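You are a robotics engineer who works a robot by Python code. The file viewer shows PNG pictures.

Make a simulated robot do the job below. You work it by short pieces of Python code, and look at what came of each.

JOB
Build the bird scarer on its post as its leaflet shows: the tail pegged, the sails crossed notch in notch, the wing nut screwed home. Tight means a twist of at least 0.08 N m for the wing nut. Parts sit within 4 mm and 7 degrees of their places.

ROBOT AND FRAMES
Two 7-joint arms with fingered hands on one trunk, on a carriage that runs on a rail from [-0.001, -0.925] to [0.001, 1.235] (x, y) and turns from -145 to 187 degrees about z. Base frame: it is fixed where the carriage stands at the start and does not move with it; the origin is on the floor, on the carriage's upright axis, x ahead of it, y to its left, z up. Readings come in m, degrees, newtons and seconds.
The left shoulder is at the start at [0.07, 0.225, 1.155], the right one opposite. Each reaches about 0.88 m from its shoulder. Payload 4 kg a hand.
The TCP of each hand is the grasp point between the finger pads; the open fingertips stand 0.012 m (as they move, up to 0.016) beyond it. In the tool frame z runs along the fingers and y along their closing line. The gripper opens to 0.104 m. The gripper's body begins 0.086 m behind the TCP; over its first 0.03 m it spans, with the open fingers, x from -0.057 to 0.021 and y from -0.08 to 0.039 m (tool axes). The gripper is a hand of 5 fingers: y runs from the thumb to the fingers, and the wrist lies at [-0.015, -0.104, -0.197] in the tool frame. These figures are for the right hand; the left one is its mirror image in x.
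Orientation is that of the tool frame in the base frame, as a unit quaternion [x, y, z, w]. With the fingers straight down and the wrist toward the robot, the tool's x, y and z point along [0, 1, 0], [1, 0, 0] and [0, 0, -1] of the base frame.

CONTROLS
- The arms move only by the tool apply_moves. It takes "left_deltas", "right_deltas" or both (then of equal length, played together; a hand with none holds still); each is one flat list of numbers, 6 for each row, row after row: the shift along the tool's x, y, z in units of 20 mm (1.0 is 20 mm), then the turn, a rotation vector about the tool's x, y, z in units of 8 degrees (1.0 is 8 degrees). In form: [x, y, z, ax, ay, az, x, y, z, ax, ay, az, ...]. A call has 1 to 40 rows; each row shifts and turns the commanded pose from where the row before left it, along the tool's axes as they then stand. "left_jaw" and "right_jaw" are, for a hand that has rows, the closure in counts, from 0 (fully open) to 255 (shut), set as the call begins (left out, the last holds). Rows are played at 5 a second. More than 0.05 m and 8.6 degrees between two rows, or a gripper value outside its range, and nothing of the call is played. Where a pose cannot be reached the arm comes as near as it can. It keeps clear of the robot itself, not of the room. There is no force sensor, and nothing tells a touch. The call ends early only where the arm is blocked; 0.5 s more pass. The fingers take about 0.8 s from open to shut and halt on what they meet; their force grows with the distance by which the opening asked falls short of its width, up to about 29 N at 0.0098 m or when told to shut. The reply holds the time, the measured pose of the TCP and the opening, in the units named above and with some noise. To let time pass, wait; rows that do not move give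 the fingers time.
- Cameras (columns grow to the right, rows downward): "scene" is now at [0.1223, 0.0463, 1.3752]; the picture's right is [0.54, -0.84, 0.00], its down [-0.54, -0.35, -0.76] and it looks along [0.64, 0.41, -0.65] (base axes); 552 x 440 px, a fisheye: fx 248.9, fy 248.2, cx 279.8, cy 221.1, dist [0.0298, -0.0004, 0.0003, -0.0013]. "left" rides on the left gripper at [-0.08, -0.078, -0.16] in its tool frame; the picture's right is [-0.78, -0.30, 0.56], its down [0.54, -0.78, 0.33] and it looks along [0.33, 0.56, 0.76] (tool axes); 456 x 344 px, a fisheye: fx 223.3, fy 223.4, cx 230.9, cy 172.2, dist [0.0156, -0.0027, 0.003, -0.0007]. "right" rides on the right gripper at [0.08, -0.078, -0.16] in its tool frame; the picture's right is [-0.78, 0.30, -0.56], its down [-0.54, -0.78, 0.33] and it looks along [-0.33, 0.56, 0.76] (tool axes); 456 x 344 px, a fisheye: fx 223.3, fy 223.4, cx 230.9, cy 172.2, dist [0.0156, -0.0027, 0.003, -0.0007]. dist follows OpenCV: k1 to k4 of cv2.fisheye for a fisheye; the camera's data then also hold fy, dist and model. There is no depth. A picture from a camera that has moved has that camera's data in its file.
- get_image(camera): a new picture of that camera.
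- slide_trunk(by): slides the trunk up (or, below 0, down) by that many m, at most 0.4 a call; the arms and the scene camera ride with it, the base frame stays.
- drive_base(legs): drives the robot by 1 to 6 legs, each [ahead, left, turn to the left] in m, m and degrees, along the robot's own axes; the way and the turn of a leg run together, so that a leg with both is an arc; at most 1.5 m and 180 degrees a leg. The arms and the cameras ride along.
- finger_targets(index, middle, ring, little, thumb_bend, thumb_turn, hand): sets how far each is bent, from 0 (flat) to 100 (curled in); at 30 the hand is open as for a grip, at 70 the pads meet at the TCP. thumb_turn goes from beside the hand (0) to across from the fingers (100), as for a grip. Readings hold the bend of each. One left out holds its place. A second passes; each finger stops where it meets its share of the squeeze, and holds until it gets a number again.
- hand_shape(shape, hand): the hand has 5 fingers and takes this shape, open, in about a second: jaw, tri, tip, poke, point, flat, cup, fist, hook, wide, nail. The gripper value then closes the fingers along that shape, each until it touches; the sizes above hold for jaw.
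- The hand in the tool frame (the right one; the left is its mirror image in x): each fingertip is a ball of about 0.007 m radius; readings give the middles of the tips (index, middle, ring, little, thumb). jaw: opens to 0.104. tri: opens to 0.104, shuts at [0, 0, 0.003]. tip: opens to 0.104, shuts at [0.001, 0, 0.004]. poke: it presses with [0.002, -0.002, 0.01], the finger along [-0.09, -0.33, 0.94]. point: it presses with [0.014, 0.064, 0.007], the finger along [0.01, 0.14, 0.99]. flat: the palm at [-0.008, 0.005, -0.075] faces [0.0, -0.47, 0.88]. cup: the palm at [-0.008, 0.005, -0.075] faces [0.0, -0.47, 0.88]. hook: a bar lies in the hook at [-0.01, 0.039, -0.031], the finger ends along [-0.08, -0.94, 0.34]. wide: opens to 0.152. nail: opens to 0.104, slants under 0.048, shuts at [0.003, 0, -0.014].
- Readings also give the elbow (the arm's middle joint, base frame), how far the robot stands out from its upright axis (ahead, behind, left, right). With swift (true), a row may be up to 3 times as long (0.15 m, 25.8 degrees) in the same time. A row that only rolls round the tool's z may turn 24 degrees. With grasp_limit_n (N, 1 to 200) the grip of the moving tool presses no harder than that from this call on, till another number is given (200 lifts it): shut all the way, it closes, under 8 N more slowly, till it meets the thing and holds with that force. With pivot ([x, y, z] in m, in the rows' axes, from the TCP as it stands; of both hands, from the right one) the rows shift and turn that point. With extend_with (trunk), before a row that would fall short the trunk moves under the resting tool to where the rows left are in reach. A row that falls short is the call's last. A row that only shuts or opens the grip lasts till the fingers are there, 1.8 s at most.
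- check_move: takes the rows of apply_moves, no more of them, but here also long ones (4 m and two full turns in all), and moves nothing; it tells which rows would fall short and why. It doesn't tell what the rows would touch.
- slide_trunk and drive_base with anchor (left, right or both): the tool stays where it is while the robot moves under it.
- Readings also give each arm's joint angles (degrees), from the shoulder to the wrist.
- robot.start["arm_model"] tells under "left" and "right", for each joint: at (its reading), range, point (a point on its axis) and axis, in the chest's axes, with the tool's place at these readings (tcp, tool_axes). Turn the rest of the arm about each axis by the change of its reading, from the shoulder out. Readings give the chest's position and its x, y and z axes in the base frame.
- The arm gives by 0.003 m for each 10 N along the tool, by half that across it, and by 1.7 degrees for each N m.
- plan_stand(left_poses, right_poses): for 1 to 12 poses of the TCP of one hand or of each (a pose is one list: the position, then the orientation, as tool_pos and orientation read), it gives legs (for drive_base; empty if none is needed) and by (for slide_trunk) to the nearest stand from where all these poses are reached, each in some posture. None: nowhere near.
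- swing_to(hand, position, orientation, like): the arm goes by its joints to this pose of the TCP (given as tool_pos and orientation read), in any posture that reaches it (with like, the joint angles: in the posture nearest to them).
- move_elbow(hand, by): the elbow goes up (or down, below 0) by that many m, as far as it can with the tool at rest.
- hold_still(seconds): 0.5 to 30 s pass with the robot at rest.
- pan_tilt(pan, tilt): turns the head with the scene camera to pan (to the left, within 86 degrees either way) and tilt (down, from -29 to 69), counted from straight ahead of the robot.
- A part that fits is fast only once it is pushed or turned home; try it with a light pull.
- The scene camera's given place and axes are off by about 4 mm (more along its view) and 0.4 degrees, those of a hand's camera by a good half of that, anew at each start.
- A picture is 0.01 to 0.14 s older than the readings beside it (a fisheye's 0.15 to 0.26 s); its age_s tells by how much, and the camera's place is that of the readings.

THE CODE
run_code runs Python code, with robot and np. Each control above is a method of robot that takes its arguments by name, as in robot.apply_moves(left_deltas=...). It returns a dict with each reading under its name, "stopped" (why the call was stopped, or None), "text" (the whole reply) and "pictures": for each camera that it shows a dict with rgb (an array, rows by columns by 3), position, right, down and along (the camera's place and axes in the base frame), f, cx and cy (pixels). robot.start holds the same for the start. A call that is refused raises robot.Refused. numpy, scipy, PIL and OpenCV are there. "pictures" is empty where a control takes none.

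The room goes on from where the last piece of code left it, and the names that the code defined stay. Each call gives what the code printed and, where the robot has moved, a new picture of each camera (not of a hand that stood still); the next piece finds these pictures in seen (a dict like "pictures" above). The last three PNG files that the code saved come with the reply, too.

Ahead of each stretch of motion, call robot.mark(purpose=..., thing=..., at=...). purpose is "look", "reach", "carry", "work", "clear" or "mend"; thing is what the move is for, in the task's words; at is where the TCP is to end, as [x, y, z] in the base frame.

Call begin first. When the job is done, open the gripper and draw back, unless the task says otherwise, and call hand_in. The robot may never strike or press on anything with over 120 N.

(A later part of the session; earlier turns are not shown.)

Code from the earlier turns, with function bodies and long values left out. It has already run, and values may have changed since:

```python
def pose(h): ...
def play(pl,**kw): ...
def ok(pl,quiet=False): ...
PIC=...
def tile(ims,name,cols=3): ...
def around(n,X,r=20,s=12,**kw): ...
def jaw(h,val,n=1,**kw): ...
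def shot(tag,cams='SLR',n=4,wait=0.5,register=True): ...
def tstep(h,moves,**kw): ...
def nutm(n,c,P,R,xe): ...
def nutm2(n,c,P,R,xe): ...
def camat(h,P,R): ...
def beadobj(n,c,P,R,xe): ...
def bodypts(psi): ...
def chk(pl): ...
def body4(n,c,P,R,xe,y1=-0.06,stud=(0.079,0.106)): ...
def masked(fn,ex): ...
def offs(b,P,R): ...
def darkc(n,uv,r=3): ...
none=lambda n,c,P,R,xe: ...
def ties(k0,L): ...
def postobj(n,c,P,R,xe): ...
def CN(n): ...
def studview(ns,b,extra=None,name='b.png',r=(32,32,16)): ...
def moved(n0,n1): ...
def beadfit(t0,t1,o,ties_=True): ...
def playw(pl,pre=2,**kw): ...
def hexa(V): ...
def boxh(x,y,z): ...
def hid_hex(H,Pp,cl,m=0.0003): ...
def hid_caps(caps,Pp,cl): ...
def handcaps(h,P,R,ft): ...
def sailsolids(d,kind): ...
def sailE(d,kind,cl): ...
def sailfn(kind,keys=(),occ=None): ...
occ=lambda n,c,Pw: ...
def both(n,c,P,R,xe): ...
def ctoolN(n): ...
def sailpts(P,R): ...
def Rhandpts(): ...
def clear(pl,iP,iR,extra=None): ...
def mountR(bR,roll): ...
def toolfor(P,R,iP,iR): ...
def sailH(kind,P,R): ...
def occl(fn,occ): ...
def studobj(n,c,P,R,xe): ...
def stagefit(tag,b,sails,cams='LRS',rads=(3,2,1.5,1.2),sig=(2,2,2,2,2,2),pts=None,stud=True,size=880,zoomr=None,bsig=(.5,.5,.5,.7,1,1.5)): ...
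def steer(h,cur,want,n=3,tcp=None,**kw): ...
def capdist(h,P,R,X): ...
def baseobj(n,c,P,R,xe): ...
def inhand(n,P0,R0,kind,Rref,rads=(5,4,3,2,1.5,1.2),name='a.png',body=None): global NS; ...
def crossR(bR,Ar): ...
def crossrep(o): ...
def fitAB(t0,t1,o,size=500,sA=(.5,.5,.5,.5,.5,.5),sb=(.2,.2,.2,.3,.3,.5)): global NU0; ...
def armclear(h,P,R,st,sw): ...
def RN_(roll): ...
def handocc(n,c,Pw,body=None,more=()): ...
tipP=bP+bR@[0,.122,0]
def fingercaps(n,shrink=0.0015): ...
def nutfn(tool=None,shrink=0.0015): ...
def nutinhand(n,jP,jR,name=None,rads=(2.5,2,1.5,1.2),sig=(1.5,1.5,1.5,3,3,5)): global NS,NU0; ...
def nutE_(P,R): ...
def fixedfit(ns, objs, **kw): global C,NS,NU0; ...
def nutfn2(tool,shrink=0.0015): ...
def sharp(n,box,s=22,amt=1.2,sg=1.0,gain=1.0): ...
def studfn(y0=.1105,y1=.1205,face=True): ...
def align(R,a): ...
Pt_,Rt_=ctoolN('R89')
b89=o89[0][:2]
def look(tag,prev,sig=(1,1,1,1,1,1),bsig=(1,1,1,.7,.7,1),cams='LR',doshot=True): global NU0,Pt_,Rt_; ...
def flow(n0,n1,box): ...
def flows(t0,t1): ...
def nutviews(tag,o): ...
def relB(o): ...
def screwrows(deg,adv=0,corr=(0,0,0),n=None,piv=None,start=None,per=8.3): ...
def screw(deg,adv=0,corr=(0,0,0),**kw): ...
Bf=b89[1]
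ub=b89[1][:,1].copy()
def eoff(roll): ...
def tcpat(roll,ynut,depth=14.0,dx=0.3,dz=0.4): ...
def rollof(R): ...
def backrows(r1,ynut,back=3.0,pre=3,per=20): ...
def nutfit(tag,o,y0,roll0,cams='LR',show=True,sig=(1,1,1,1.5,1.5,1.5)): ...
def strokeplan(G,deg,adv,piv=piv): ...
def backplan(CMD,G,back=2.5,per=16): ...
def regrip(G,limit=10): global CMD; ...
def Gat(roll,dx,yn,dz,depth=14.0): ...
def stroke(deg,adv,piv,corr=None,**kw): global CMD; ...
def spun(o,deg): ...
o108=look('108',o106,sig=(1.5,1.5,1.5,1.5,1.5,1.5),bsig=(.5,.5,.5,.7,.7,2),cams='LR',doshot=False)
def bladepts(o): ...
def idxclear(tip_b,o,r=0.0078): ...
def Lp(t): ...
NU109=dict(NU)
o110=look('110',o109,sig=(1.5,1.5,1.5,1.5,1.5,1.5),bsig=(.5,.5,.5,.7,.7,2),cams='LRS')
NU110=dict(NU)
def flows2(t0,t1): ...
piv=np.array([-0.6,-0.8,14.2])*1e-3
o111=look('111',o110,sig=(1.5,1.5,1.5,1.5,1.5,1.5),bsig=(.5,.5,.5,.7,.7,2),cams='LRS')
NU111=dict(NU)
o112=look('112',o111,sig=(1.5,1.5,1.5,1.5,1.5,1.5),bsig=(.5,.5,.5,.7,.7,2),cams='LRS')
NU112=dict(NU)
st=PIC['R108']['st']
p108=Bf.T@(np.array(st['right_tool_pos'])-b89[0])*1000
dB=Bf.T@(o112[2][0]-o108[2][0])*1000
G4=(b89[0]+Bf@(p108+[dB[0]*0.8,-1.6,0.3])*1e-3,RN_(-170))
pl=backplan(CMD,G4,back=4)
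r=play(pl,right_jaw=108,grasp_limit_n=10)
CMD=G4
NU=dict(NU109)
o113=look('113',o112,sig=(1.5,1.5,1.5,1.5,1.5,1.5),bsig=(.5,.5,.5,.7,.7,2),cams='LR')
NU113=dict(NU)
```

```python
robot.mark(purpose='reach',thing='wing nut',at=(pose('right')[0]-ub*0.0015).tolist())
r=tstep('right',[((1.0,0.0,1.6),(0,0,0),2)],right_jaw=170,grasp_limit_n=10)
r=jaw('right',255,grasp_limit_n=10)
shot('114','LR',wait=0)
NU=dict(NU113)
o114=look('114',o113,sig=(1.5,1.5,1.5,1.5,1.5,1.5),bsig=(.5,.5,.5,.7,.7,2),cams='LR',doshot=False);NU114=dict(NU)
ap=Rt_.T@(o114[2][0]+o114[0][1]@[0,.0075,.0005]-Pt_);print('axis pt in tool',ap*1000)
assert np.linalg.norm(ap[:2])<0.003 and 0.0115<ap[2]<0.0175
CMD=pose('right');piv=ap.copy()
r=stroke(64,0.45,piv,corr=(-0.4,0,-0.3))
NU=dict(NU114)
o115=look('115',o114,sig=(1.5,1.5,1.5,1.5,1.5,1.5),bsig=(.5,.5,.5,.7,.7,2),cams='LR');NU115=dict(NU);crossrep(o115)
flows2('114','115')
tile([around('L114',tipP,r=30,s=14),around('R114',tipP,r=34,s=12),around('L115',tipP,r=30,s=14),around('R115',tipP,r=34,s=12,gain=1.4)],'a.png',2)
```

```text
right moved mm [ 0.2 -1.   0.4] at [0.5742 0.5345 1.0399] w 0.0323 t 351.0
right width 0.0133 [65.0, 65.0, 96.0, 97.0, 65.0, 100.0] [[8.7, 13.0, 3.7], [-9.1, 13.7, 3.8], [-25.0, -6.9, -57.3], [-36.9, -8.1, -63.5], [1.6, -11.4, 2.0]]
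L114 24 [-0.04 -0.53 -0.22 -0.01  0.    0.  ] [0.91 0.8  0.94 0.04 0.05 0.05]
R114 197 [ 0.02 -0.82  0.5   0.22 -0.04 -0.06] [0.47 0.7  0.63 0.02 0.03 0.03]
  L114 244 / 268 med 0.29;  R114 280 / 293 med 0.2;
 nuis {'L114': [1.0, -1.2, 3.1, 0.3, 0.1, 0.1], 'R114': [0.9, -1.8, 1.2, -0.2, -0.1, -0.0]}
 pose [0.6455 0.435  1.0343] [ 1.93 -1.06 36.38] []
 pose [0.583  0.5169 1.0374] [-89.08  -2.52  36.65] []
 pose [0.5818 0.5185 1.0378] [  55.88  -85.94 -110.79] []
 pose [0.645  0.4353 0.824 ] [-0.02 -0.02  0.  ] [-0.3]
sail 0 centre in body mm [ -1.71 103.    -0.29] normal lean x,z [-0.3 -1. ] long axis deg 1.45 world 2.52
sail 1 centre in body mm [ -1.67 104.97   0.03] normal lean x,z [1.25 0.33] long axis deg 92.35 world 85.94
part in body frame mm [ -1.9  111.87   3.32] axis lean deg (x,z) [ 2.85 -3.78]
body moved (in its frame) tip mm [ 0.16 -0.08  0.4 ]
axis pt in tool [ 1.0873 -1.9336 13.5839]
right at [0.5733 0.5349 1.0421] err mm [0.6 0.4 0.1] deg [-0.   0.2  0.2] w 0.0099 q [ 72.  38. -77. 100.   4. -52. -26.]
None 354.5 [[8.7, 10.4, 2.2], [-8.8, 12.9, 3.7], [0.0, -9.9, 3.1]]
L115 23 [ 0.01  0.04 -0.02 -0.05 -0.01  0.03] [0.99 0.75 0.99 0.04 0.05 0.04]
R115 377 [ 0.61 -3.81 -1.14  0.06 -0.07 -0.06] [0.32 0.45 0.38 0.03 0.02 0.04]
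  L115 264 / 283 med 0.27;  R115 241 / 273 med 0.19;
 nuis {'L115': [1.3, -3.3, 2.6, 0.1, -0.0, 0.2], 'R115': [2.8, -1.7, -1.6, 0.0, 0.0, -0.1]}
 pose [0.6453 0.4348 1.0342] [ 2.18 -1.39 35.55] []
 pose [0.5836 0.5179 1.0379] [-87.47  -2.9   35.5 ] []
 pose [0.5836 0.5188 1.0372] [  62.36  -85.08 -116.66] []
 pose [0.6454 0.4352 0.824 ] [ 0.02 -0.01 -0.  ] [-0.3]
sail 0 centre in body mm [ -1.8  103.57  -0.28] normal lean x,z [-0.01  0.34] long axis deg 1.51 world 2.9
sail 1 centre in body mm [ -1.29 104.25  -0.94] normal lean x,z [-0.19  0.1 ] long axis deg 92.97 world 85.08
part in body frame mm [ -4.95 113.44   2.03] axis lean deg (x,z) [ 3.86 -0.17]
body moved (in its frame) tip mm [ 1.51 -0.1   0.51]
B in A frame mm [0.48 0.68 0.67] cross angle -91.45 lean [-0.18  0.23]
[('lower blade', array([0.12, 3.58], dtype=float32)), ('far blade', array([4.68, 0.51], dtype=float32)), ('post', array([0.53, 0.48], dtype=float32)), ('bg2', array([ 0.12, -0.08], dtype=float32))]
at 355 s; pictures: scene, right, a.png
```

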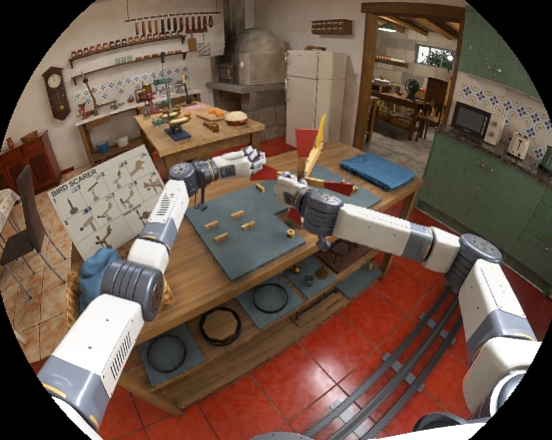

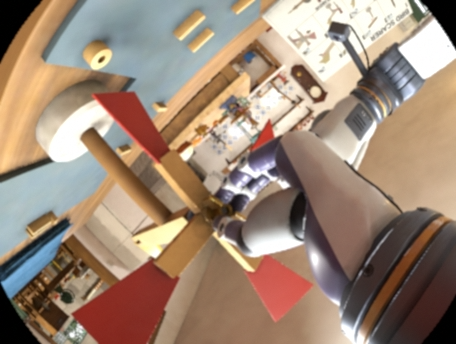

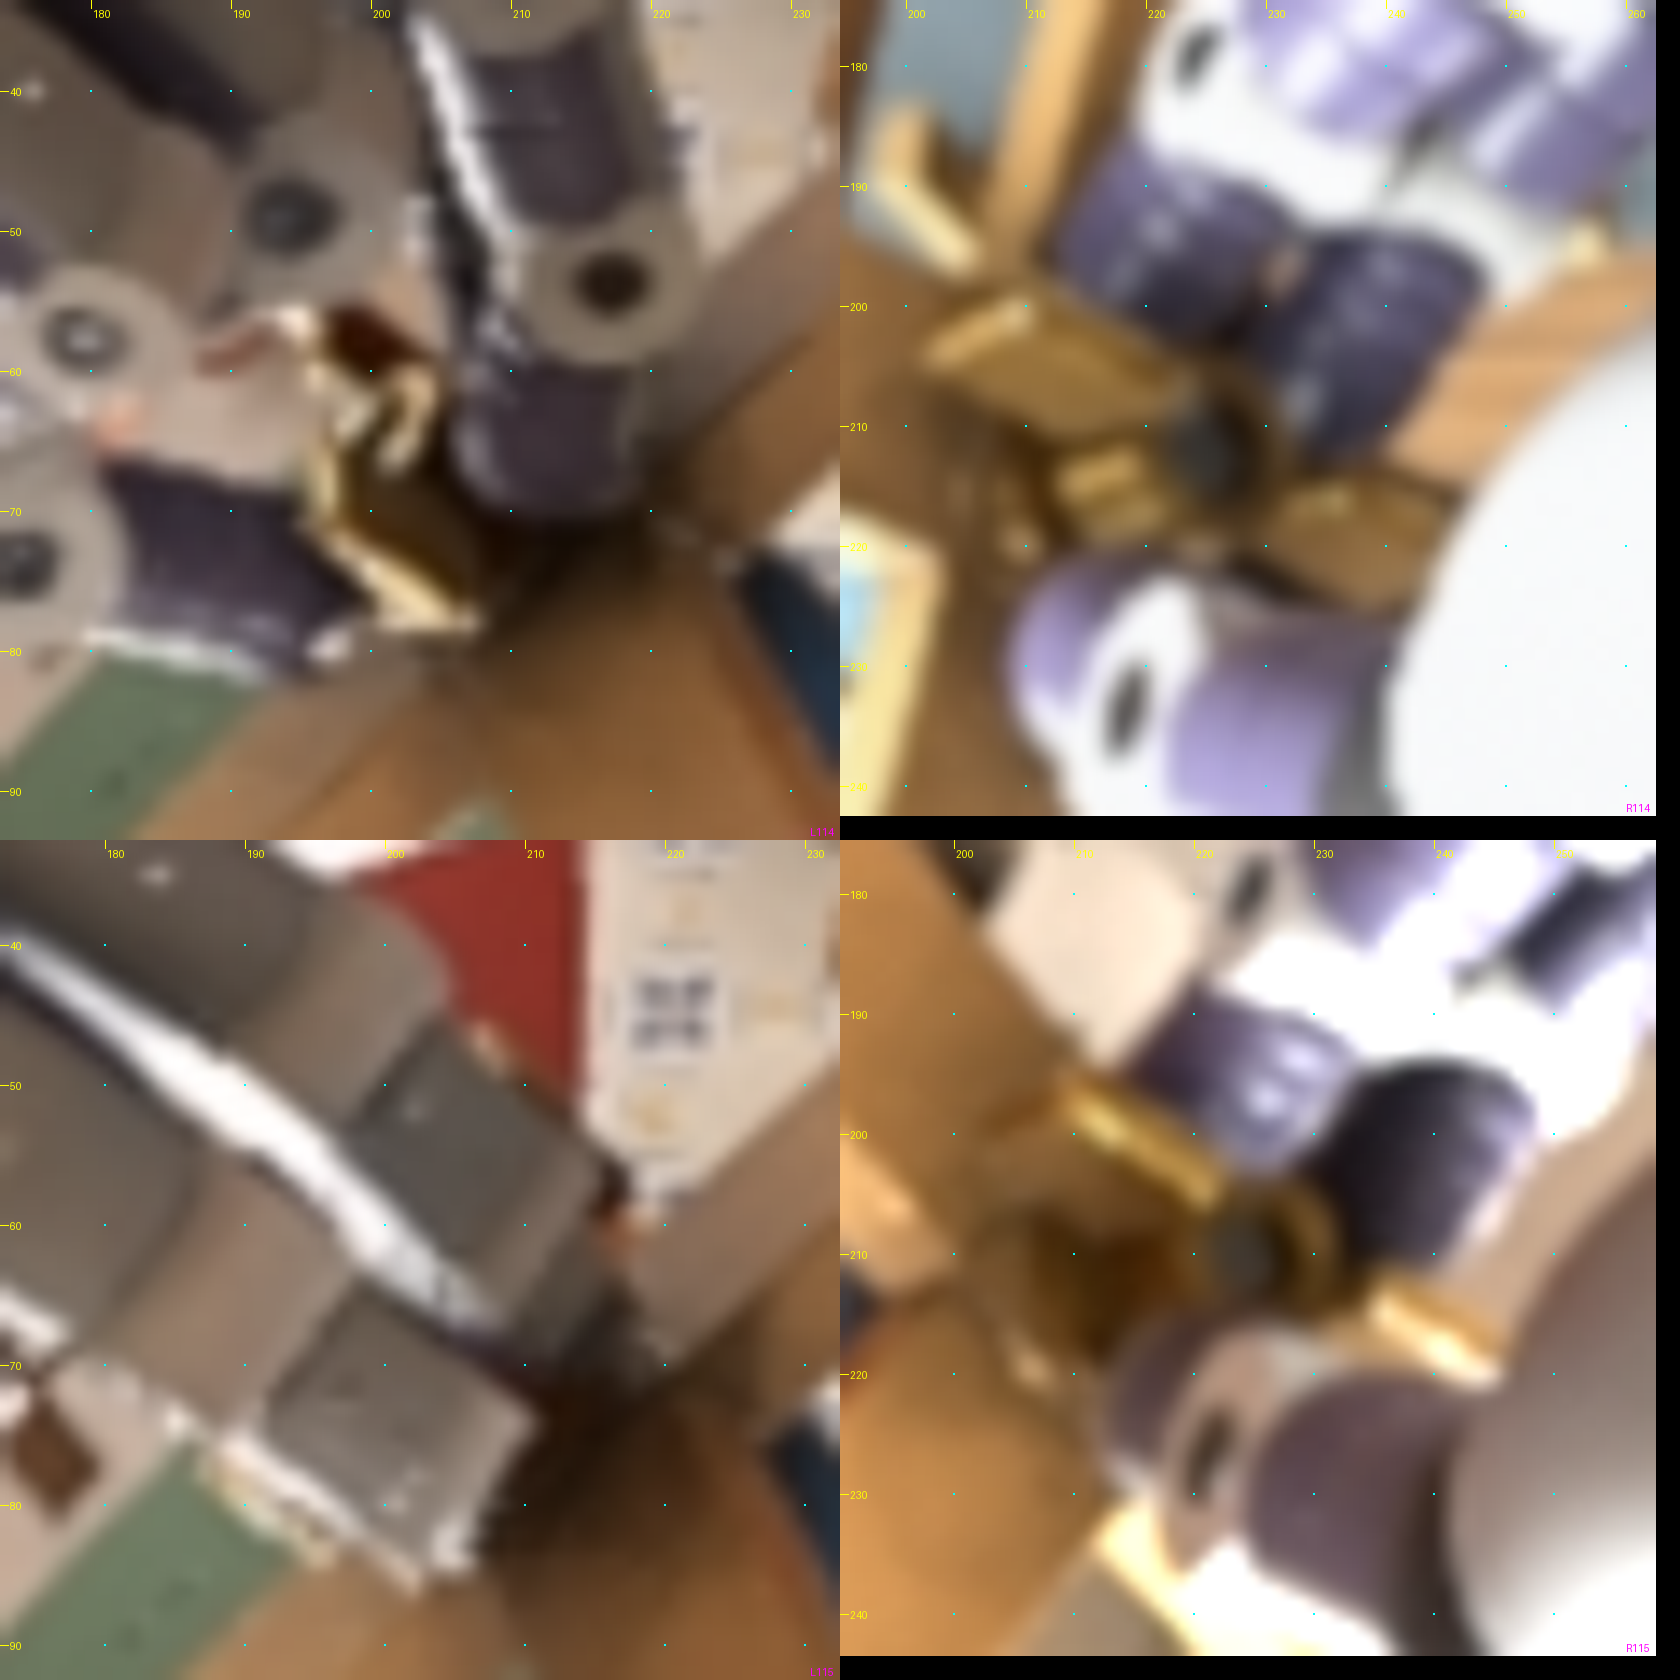

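```python
piv=np.array([1.0,0.2,14.5])*1e-3
r=stroke(64,0.45,piv,corr=(0,0,-1.0))
NU=dict(NU110)
o116=look('116',o115,sig=(1.5,1.5,1.5,1.5,1.5,1.5),bsig=(.5,.5,.5,.7,.7,2),cams='LRS');NU116=dict(NU);crossrep(o116)
flows2('115','116')
tile([around('L116',tipP,r=30,s=14),around('R116',tipP,r=34,s=12,gain=1.6)],'a.png',2)
```

```text
right at [0.5734 0.5338 1.0406] err mm [1.2 0.1 0.2] deg [-0.3 -0.2  0.1] w 0.0087 q [ 40.  24. -48.  92. -69. -44.  51.]
None 357.3 [[8.9, 11.3, 3.8], [-8.8, 12.9, 3.7], [0.0, -9.9, 3.1]]
L116 35 [ 0.03 -0.54 -0.18 -0.04  0.   -0.02] [0.94 0.74 0.95 0.04 0.05 0.04]
R116 131 [-0.11  0.01 -0.04  0.08  0.   -0.08] [0.94 0.82 0.93 0.03 0.03 0.04]
S116 1046 [-1.1   0.81 -0.18  0.09  0.01 -0.08] [0.5  0.19 0.35 0.01 0.02 0.01]
  L116 277 / 303 med 0.24;  R116 184 / 209 med 0.27;  S116 214 / 220 med 0.19;
 nuis {'L116': [1.2, -3.3, 0.6, -0.2, 0.1, 0.1], 'R116': [1.2, -3.6, 0.9, 0.1, 0.1, -0.0], 'S116': [1.2, 0.2, -0.8, 0.0, -0.0, 0.0]}
 pose [0.6452 0.4346 1.0341] [ 2.3  -0.72 34.94] []
 pose [0.5851 0.5183 1.038 ] [-87.21  -3.3   34.9 ] []
 pose [0.5852 0.5187 1.0373] [  62.15  -85.26 -116.05] []
 pose [0.6457 0.4353 0.824 ] [0. 0. 0.] [-0.3]
sail 0 centre in body mm [ -1.24 103.14  -0.23] normal lean x,z [-0.08  0.49] long axis deg 2.57 world 3.3
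sail 1 centre in body mm [ -0.92 103.36  -0.92] normal lean x,z [-1.21 -0.07] long axis deg 93.42 world 85.26
part in body frame mm [ -4.55 112.47  -2.31] axis lean deg (x,z) [0.54 3.04]
body moved (in its frame) tip mm [ 1.08 -0.11  0.08]
B in A frame mm [0.29 0.71 0.21] cross angle -90.85 lean [-1.16  0.51]
[('lower blade', array([0.17, 1.78], dtype=float32)), ('far blade', array([1.89, 2.9 ], dtype=float32)), ('post', array([0.19, 0.23], dtype=float32)), ('bg2', array([ 0.05, -0.08], dtype=float32))]
at 358 s; pictures: scene, right, a.png
```

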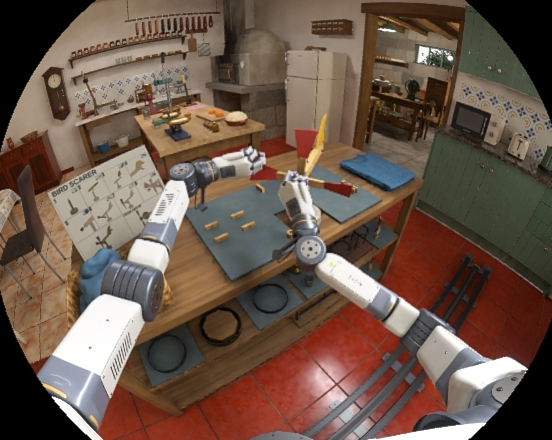

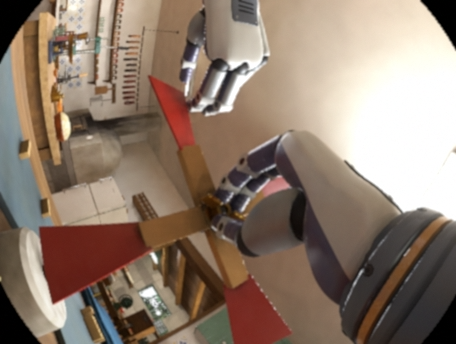

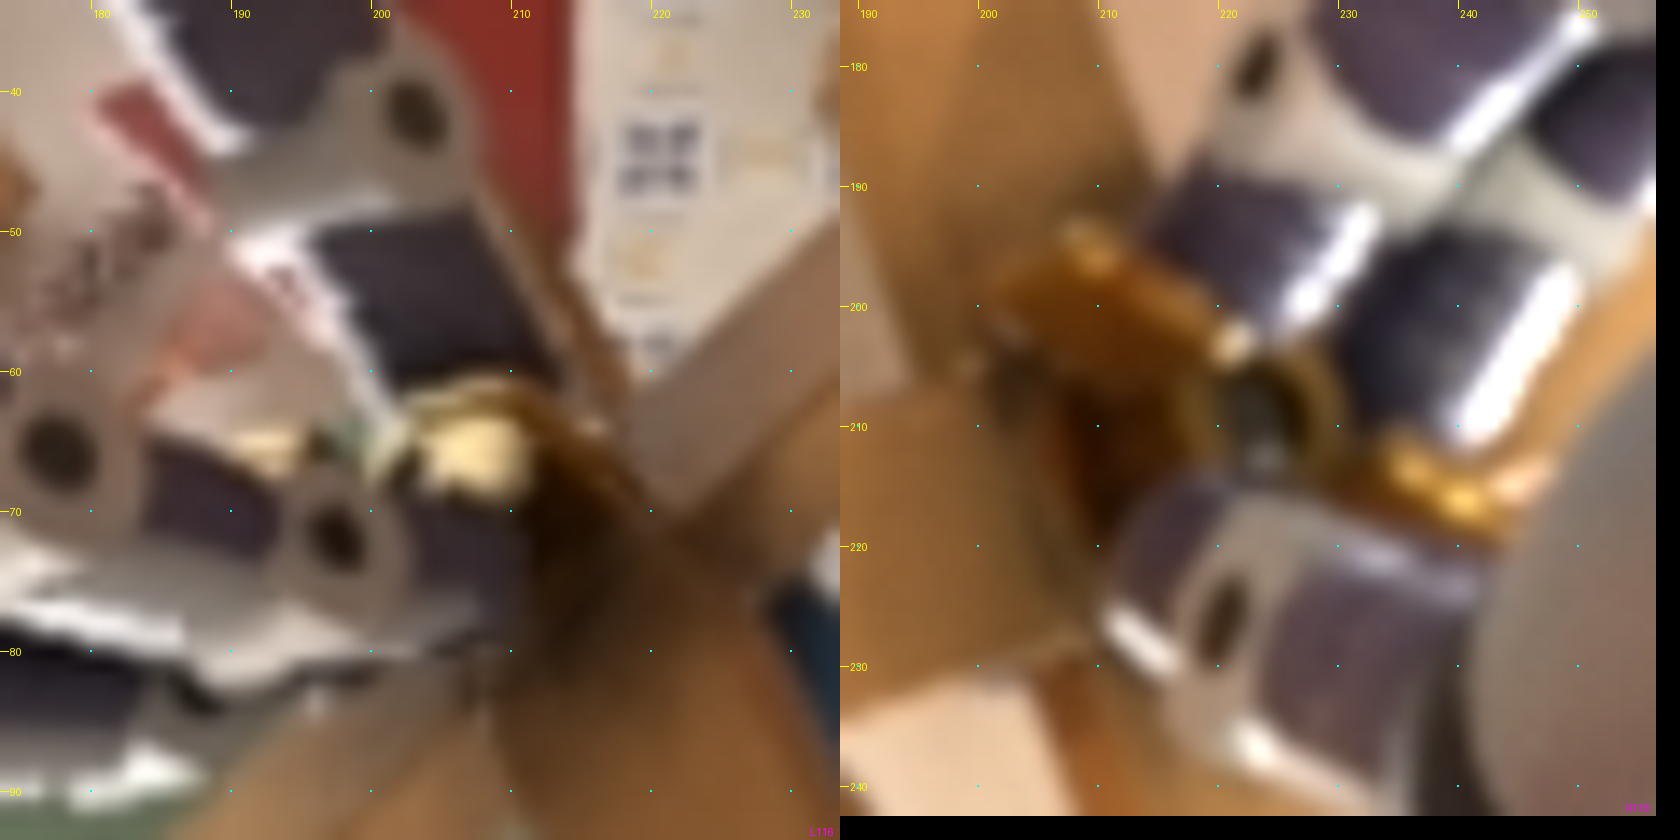

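```python
piv=np.array([1.0,0.8,14.8])*1e-3
r=stroke(64,0.3,piv,corr=(-1.0,0,-1.0))
NU=dict(NU112)
o117=look('117',o116,sig=(1.5,1.5,1.5,1.5,1.5,1.5),bsig=(.5,.5,.5,.7,.7,2),cams='LRS');NU117=dict(NU);crossrep(o117)
flows2('116','117')
tile([around('L117',tipP,r=30,s=14),around('R117',tipP,r=34,s=12,gain=1.6)],'a.png',2)
```

```text
right at [0.5714 0.533  1.0386] err mm [-0.7 -0.3  0.3] deg [-0.6 -0.2 -0.2] w 0.0092 q [ 41.   3. -42.  68. -93. -76. 115.]
None 359.7 [[8.9, 11.3, 3.8], [-9.1, 11.6, 3.6], [1.1, -9.8, 2.1]]
L117 41 [-0.53 -0.99 -0.78  0.   -0.02 -0.  ] [0.89 0.69 0.92 0.04 0.05 0.04]
R117 10 [ 0.09  0.08  0.03 -0.01  0.02 -0.01] [0.99 0.99 0.99 0.06 0.05 0.05]
S117 1032 [-1.87  1.09 -0.    0.1   0.02 -0.06] [0.45 0.19 0.32 0.01 0.02 0.01]
  L117 271 / 288 med 0.31;  R117 233 / 253 med 0.22;  S117 243 / 251 med 0.19;
 nuis {'L117': [-0.5, -4.0, 4.9, 0.4, -0.3, 0.0], 'R117': [1.6, -2.7, 0.6, 0.0, 0.1, -0.1], 'S117': [1.3, -0.1, -0.6, -0.0, -0.0, 0.0]}
 pose [0.6452 0.4344 1.0342] [ 2.09 -0.15 35.47] []
 pose [0.5841 0.5174 1.0374] [-88.14  -2.64  35.57] []
 pose [0.5845 0.5185 1.0371] [  60.55  -85.   -113.95] []
 pose [0.6464 0.4355 0.824 ] [0.   0.06 0.  ] [-0.2]
sail 0 centre in body mm [ -1.64 103.09  -0.6 ] normal lean x,z [-0.19 -0.24] long axis deg 2.49 world 2.64
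sail 1 centre in body mm [ -0.68 103.79  -0.95] normal lean x,z [-1.22  0.37] long axis deg 94.16 world 85.0
part in body frame mm [ -0.89 110.59  -4.73] axis lean deg (x,z) [-3.14  2.17]
body moved (in its frame) tip mm [-1.13 -0.2  -0.29]
B in A frame mm [0.95 0.39 0.7 ] cross angle -91.67 lean [-1.   -0.65]
[('lower blade', array([-0.09, -1.71], dtype=float32)), ('far blade', array([-3.04, -2.27], dtype=float32)), ('post', array([0.04, 0.02], dtype=float32)), ('bg2', array([0.03, 0.02], dtype=float32))]
at 360 s; pictures: scene, right, a.png
```

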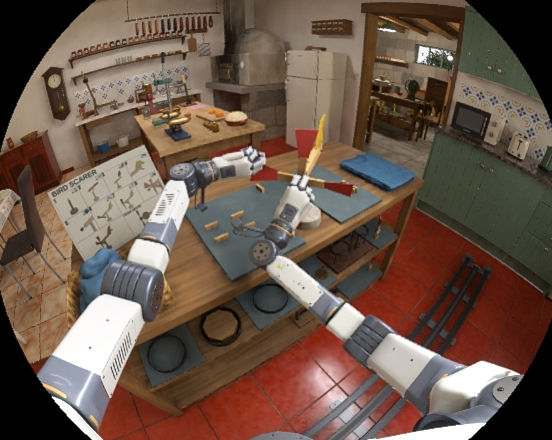

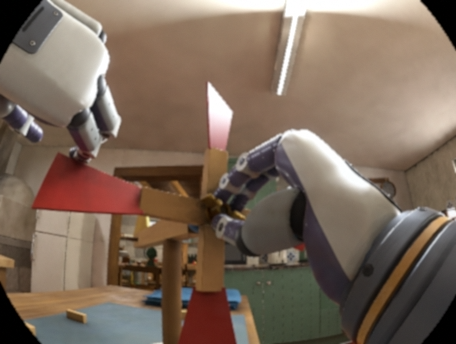

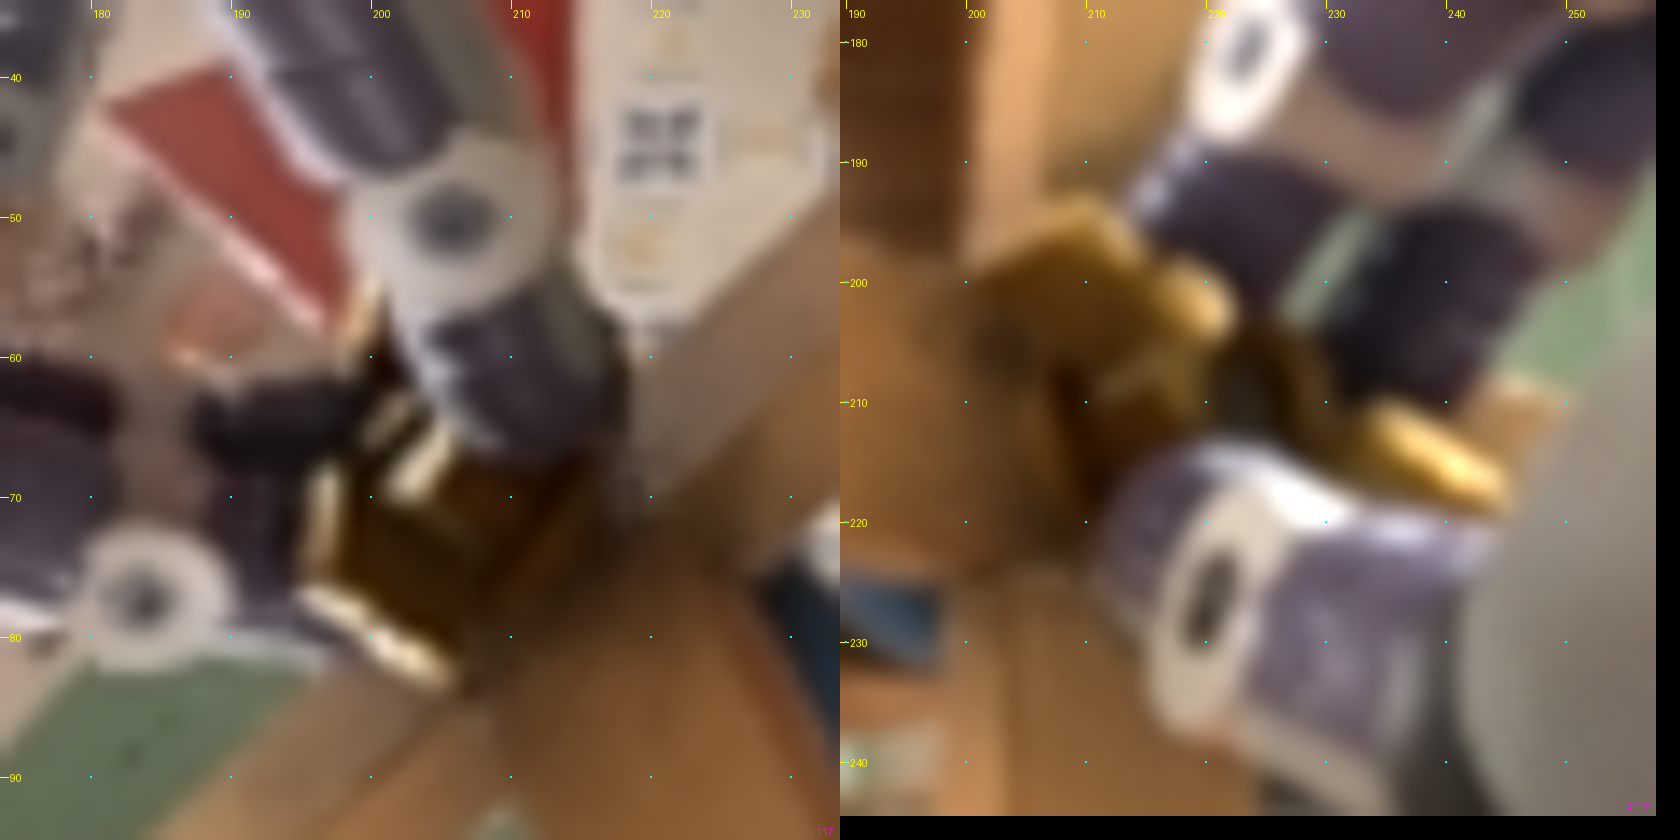

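```python
st=PIC['R114']['st'];p114=Bf.T@(np.array(st['right_tool_pos'])-b89[0])*1000;dB=Bf.T@(o117[2][0]-o114[2][0])*1000;print(p114,dB)
G5=(b89[0]+Bf@(p114+[dB[0]*0.7-0.6,-0.6,0.3])*1e-3,RN_(-154))
CMD=((CMD[0]+pose('right')[0])/2,CMD[1])
pl=backplan(CMD,G5,back=4);assert ok(pl,True)
robot.mark(purpose='reach',thing='wing nut',at=G5[0].tolist())
r=play(pl,right_jaw=108,grasp_limit_n=10);CMD=G5;print(r['stopped'])
NU=dict(NU113)
o118=look('118',o114,sig=(1.5,1.5,1.5,1.5,1.5,1.5),bsig=(.5,.5,.5,.7,.7,2),cams='LR');NU118=dict(NU);crossrep(o118)
n118=nutfit('118',o118,7.2,-154)
print('axis pt in tool',Rt_.T@(o118[2][0]+o118[0][1]@[0,.0072,.0005]-Pt_)*1000)
flows2('113','118')
tile([around('L118',tipP,r=26,s=16),around('R118',tipP,r=34,s=12),around('L113',tipP,r=26,s=16),around('R106',tipP,r=34,s=12)],'a.png',2)
```

```text
[ -1.0648 123.2761   3.0028] [ 2.1448 -1.5215 -0.7445]
right at [0.5744 0.5345 1.0391] err mm [ 1.2 -0.2 -1.3] deg [-0.3  0.2 -0.2] w 0.0595 q [ 88.  28. -90.  91.  34. -74. -69.]
None
L118 45 [ 0.19 -0.39 -0.14 -0.04  0.   -0.03] [0.97 0.8  0.99 0.04 0.05 0.04]
R118 241 [-0.22 -2.82  0.3   0.07  0.03 -0.15] [0.35 0.39 0.28 0.03 0.03 0.03]
  L118 257 / 288 med 0.22;  R118 274 / 302 med 0.22;
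 nuis {'L118': [1.9, -3.5, 3.2, 0.3, 0.1, 0.1], 'R118': [4.5, -4.1, -1.8, -0.2, -0.1, -0.0]}
 pose [0.6456 0.4349 1.0343] [ 2.05 -1.02 35.96] []
 pose [0.5826 0.5169 1.0375] [-88.3   -2.71  36.01] []
 pose [0.5832 0.5189 1.0373] [  57.55  -85.31 -112.82] []
 pose [0.6455 0.4349 0.824 ] [ 0.01 -0.05 -0.  ] [-0.3]
sail 0 centre in body mm [ -2.81 103.36  -0.41] normal lean x,z [-0.1  -0.36] long axis deg 1.69 world 2.71
sail 1 centre in body mm [ -1.17 104.69  -0.74] normal lean x,z [1.18 0.44] long axis deg 92.99 world 85.31
part in body frame mm [ -3.63 113.83   4.25] axis lean deg (x,z) [ 3.84 -3.21]
body moved (in its frame) tip mm [ 0.94 -0.17  0.28]
B in A frame mm [1.63 0.36 1.32] cross angle -91.3 lean [ 1.3  -0.76]
  L118 114 / 133 med 0.41;  R118 98 / 137 med 0.45;
 nuis {'L118': [-0.0, -0.0, -0.1, 0.0, -0.0, 0.0], 'R118': [0.0, 0.0, 0.1, -0.0, -0.0, 0.0]}
 pose [0.5796 0.5255 1.0385] [  85.86   24.65 -141.68] []
nut from B centre [1.05 7.48 0.9 ] lean [-4.   1.8] wing roll -155.5 | in tool [-0.6  0.5 15.8] [-3.7 -3.3 -1.2]
axis pt in tool [ 0.5113  0.3914 16.0849]
[('lower blade', array([0.01, 2.73], dtype=float32)), ('far blade', array([1.66, 1.67], dtype=float32)), ('post', array([0.47, 0.66], dtype=float32)), ('bg2', array([-0.  ,  0.06], dtype=float32))]
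at 365 s; pictures: scene, right, b.png, a.png
```

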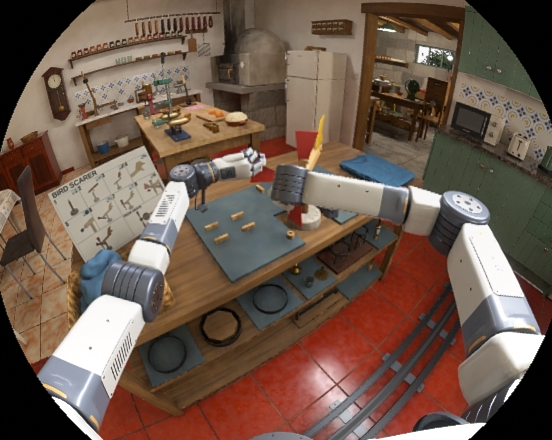

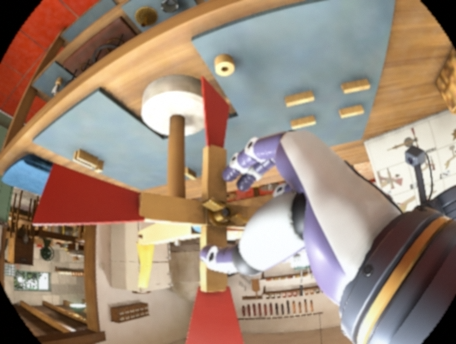

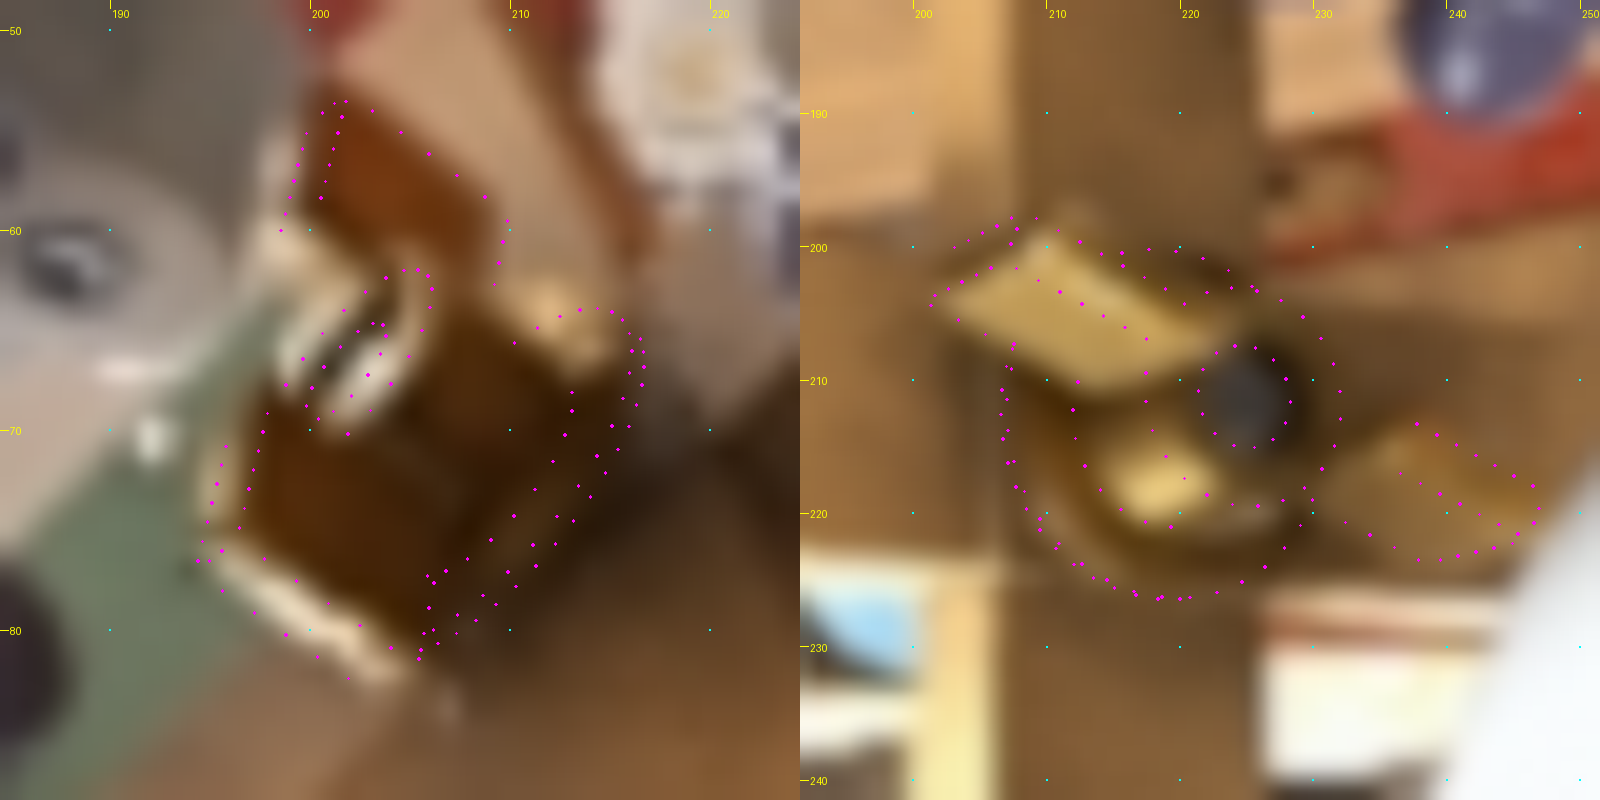

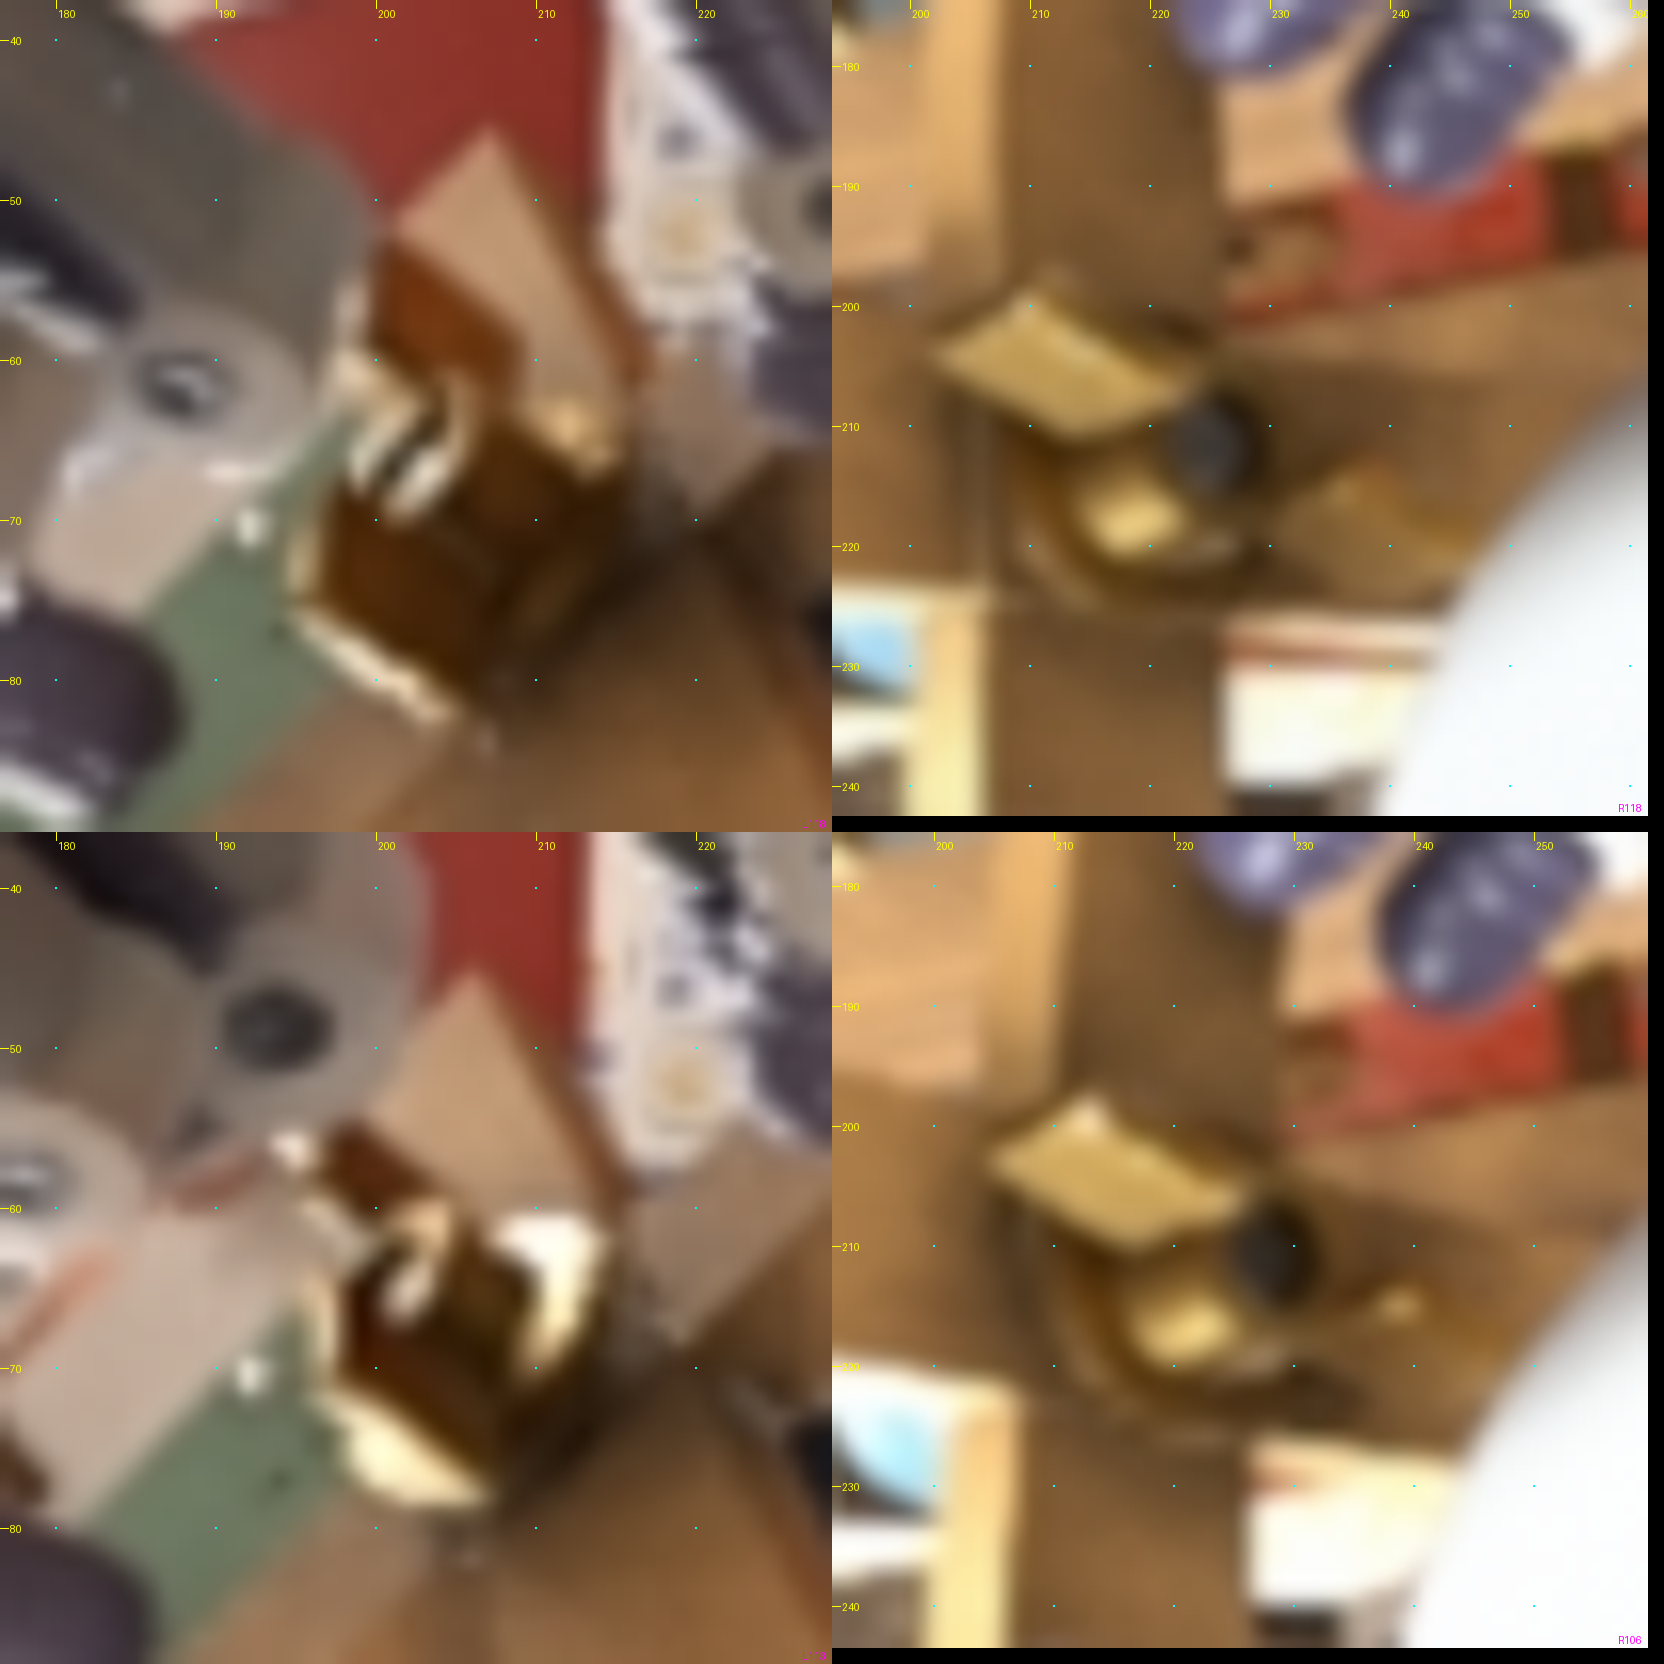

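```python
robot.mark(purpose='reach',thing='wing nut',at=(pose('right')[0]-ub*0.002).tolist())
r=tstep('right',[((0.0,0.6,2.0),(0,0,0),2)],right_jaw=170,grasp_limit_n=10)
r=jaw('right',255,grasp_limit_n=10)
shot('119','LR',wait=0)
NU=dict(NU118)
o119=look('119',o118,sig=(1.5,1.5,1.5,1.5,1.5,1.5),bsig=(.5,.5,.5,.7,.7,2),cams='LR',doshot=False);NU119=dict(NU)
ap=Rt_.T@(o119[2][0]+o119[0][1]@[0,.007,.0005]-Pt_);print('axis pt in tool',ap*1000)
assert np.linalg.norm(ap[:2])<0.003 and 0.0115<ap[2]<0.0175
CMD=pose('right');piv=ap*[0.7,0.7,1]
r=stroke(64,0.2,piv,corr=(-0.6,0,-0.4))
NU=dict(NU119)
o120=look('120',o119,sig=(1.5,1.5,1.5,1.5,1.5,1.5),bsig=(.5,.5,.5,.7,.7,2),cams='LR');NU120=dict(NU);crossrep(o120)
flows2('119','120')
tile([around('L119',tipP,r=30,s=14),around('R119',tipP,r=34,s=12),around('L120',tipP,r=30,s=14),around('R120',tipP,r=34,s=12,gain=1.4)],'a.png',2)
```

```text
right moved mm [ 2.7 -2.1 -0.2] at [0.577  0.5326 1.0388] w 0.0368 t 366.3
right width 0.0156 [65.0, 65.0, 96.0, 97.0, 64.0, 100.0] [[8.9, 14.6, 4.0], [-9.4, 15.1, 3.1], [-24.5, -7.3, -57.2], [-35.9, -7.8, -63.6], [0.3, -15.2, 2.4]]
L119 23 [ 0.11 -0.16 -0.05 -0.03  0.01  0.  ] [0.98 0.98 1.   0.05 0.05 0.05]
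R119 265 [-0.6  -3.1   1.77  0.07 -0.18 -0.13] [0.3  0.33 0.24 0.03 0.02 0.02]
  L119 231 / 254 med 0.24;  R119 272 / 298 med 0.21;
 nuis {'L119': [0.5, -3.4, 2.2, 0.1, 0.0, 0.4], 'R119': [3.3, -2.4, -1.8, -0.1, -0.1, -0.1]}
 pose [0.6456 0.4349 1.0342] [ 2.09 -1.59 35.82] []
 pose [0.5843 0.5169 1.0375] [-88.47  -3.22  36.27] []
 pose [0.5834 0.5187 1.038 ] [  58.41  -85.27 -114.21] []
 pose [0.6452 0.4351 0.824 ] [-0.01 -0.04  0.  ] [-0.4]
sail 0 centre in body mm [ -1.66 102.48  -0.4 ] normal lean x,z [-0.49 -0.55] long axis deg 1.61 world 3.22
sail 1 centre in body mm [ -1.23 104.47   0.04] normal lean x,z [1.61 0.35] long axis deg 92.51 world 85.27
part in body frame mm [ -2.53 109.98   2.16] axis lean deg (x,z) [ 3.6  -3.33]
body moved (in its frame) tip mm [ 0.24 -0.06 -0.05]
axis pt in tool [ 0.3569 -2.7235 12.6879]
right at [0.5752 0.5345 1.0408] err mm [-0.8  1.7  1.2] deg [0.2 0.  0.5] w 0.01 q [ 61.  37. -67. 100. -12. -46. -11.]
None 369.6 [[8.2, 9.6, 3.0], [-9.4, 13.0, 3.5], [1.2, -10.9, 1.9]]
L120 29 [ 0.32 -0.21  0.03 -0.02  0.02 -0.01] [0.98 0.96 1.   0.04 0.05 0.05]
R120 316 [-0.83 -0.43 -0.74  0.03 -0.08 -0.1 ] [0.38 0.64 0.69 0.02 0.02 0.03]
  L120 275 / 295 med 0.29;  R120 248 / 278 med 0.22;
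 nuis {'L120': [1.5, -3.6, 1.8, 0.1, 0.1, 0.3], 'R120': [2.0, -3.4, 0.2, -0.1, -0.1, -0.1]}
 pose [0.6455 0.4347 1.0342] [ 2.31 -1.32 35.06] []
 pose [0.5851 0.5183 1.0381] [-87.32  -3.07  34.63] []
 pose [0.5848 0.5188 1.0378] [  62.69  -84.93 -117.18] []
 pose [0.6455 0.435  0.824 ] [ 0.02 -0.02 -0.  ] [-0.4]
sail 0 centre in body mm [ -1.28 103.28  -0.24] normal lean x,z [0.35 0.36] long axis deg 1.77 world 3.07
sail 1 centre in body mm [ -1.25 103.75  -0.54] normal lean x,z [-0.49  0.02] long axis deg 93.17 world 84.93
part in body frame mm [ -3.36 111.74  -1.12] axis lean deg (x,z) [3.16 1.53]
body moved (in its frame) tip mm [ 1.39 -0.08  0.46]
B in A frame mm [0.01 0.31 0.47] cross angle -91.39 lean [-0.85  0.31]
[('lower blade', array([0.1 , 2.02], dtype=float32)), ('far blade', array([4.23, 2.01], dtype=float32)), ('post', array([0.41, 0.32], dtype=float32)), ('bg2', array([ 0.09, -0.12], dtype=float32))]
at 370 s; pictures: scene, right, a.png
```

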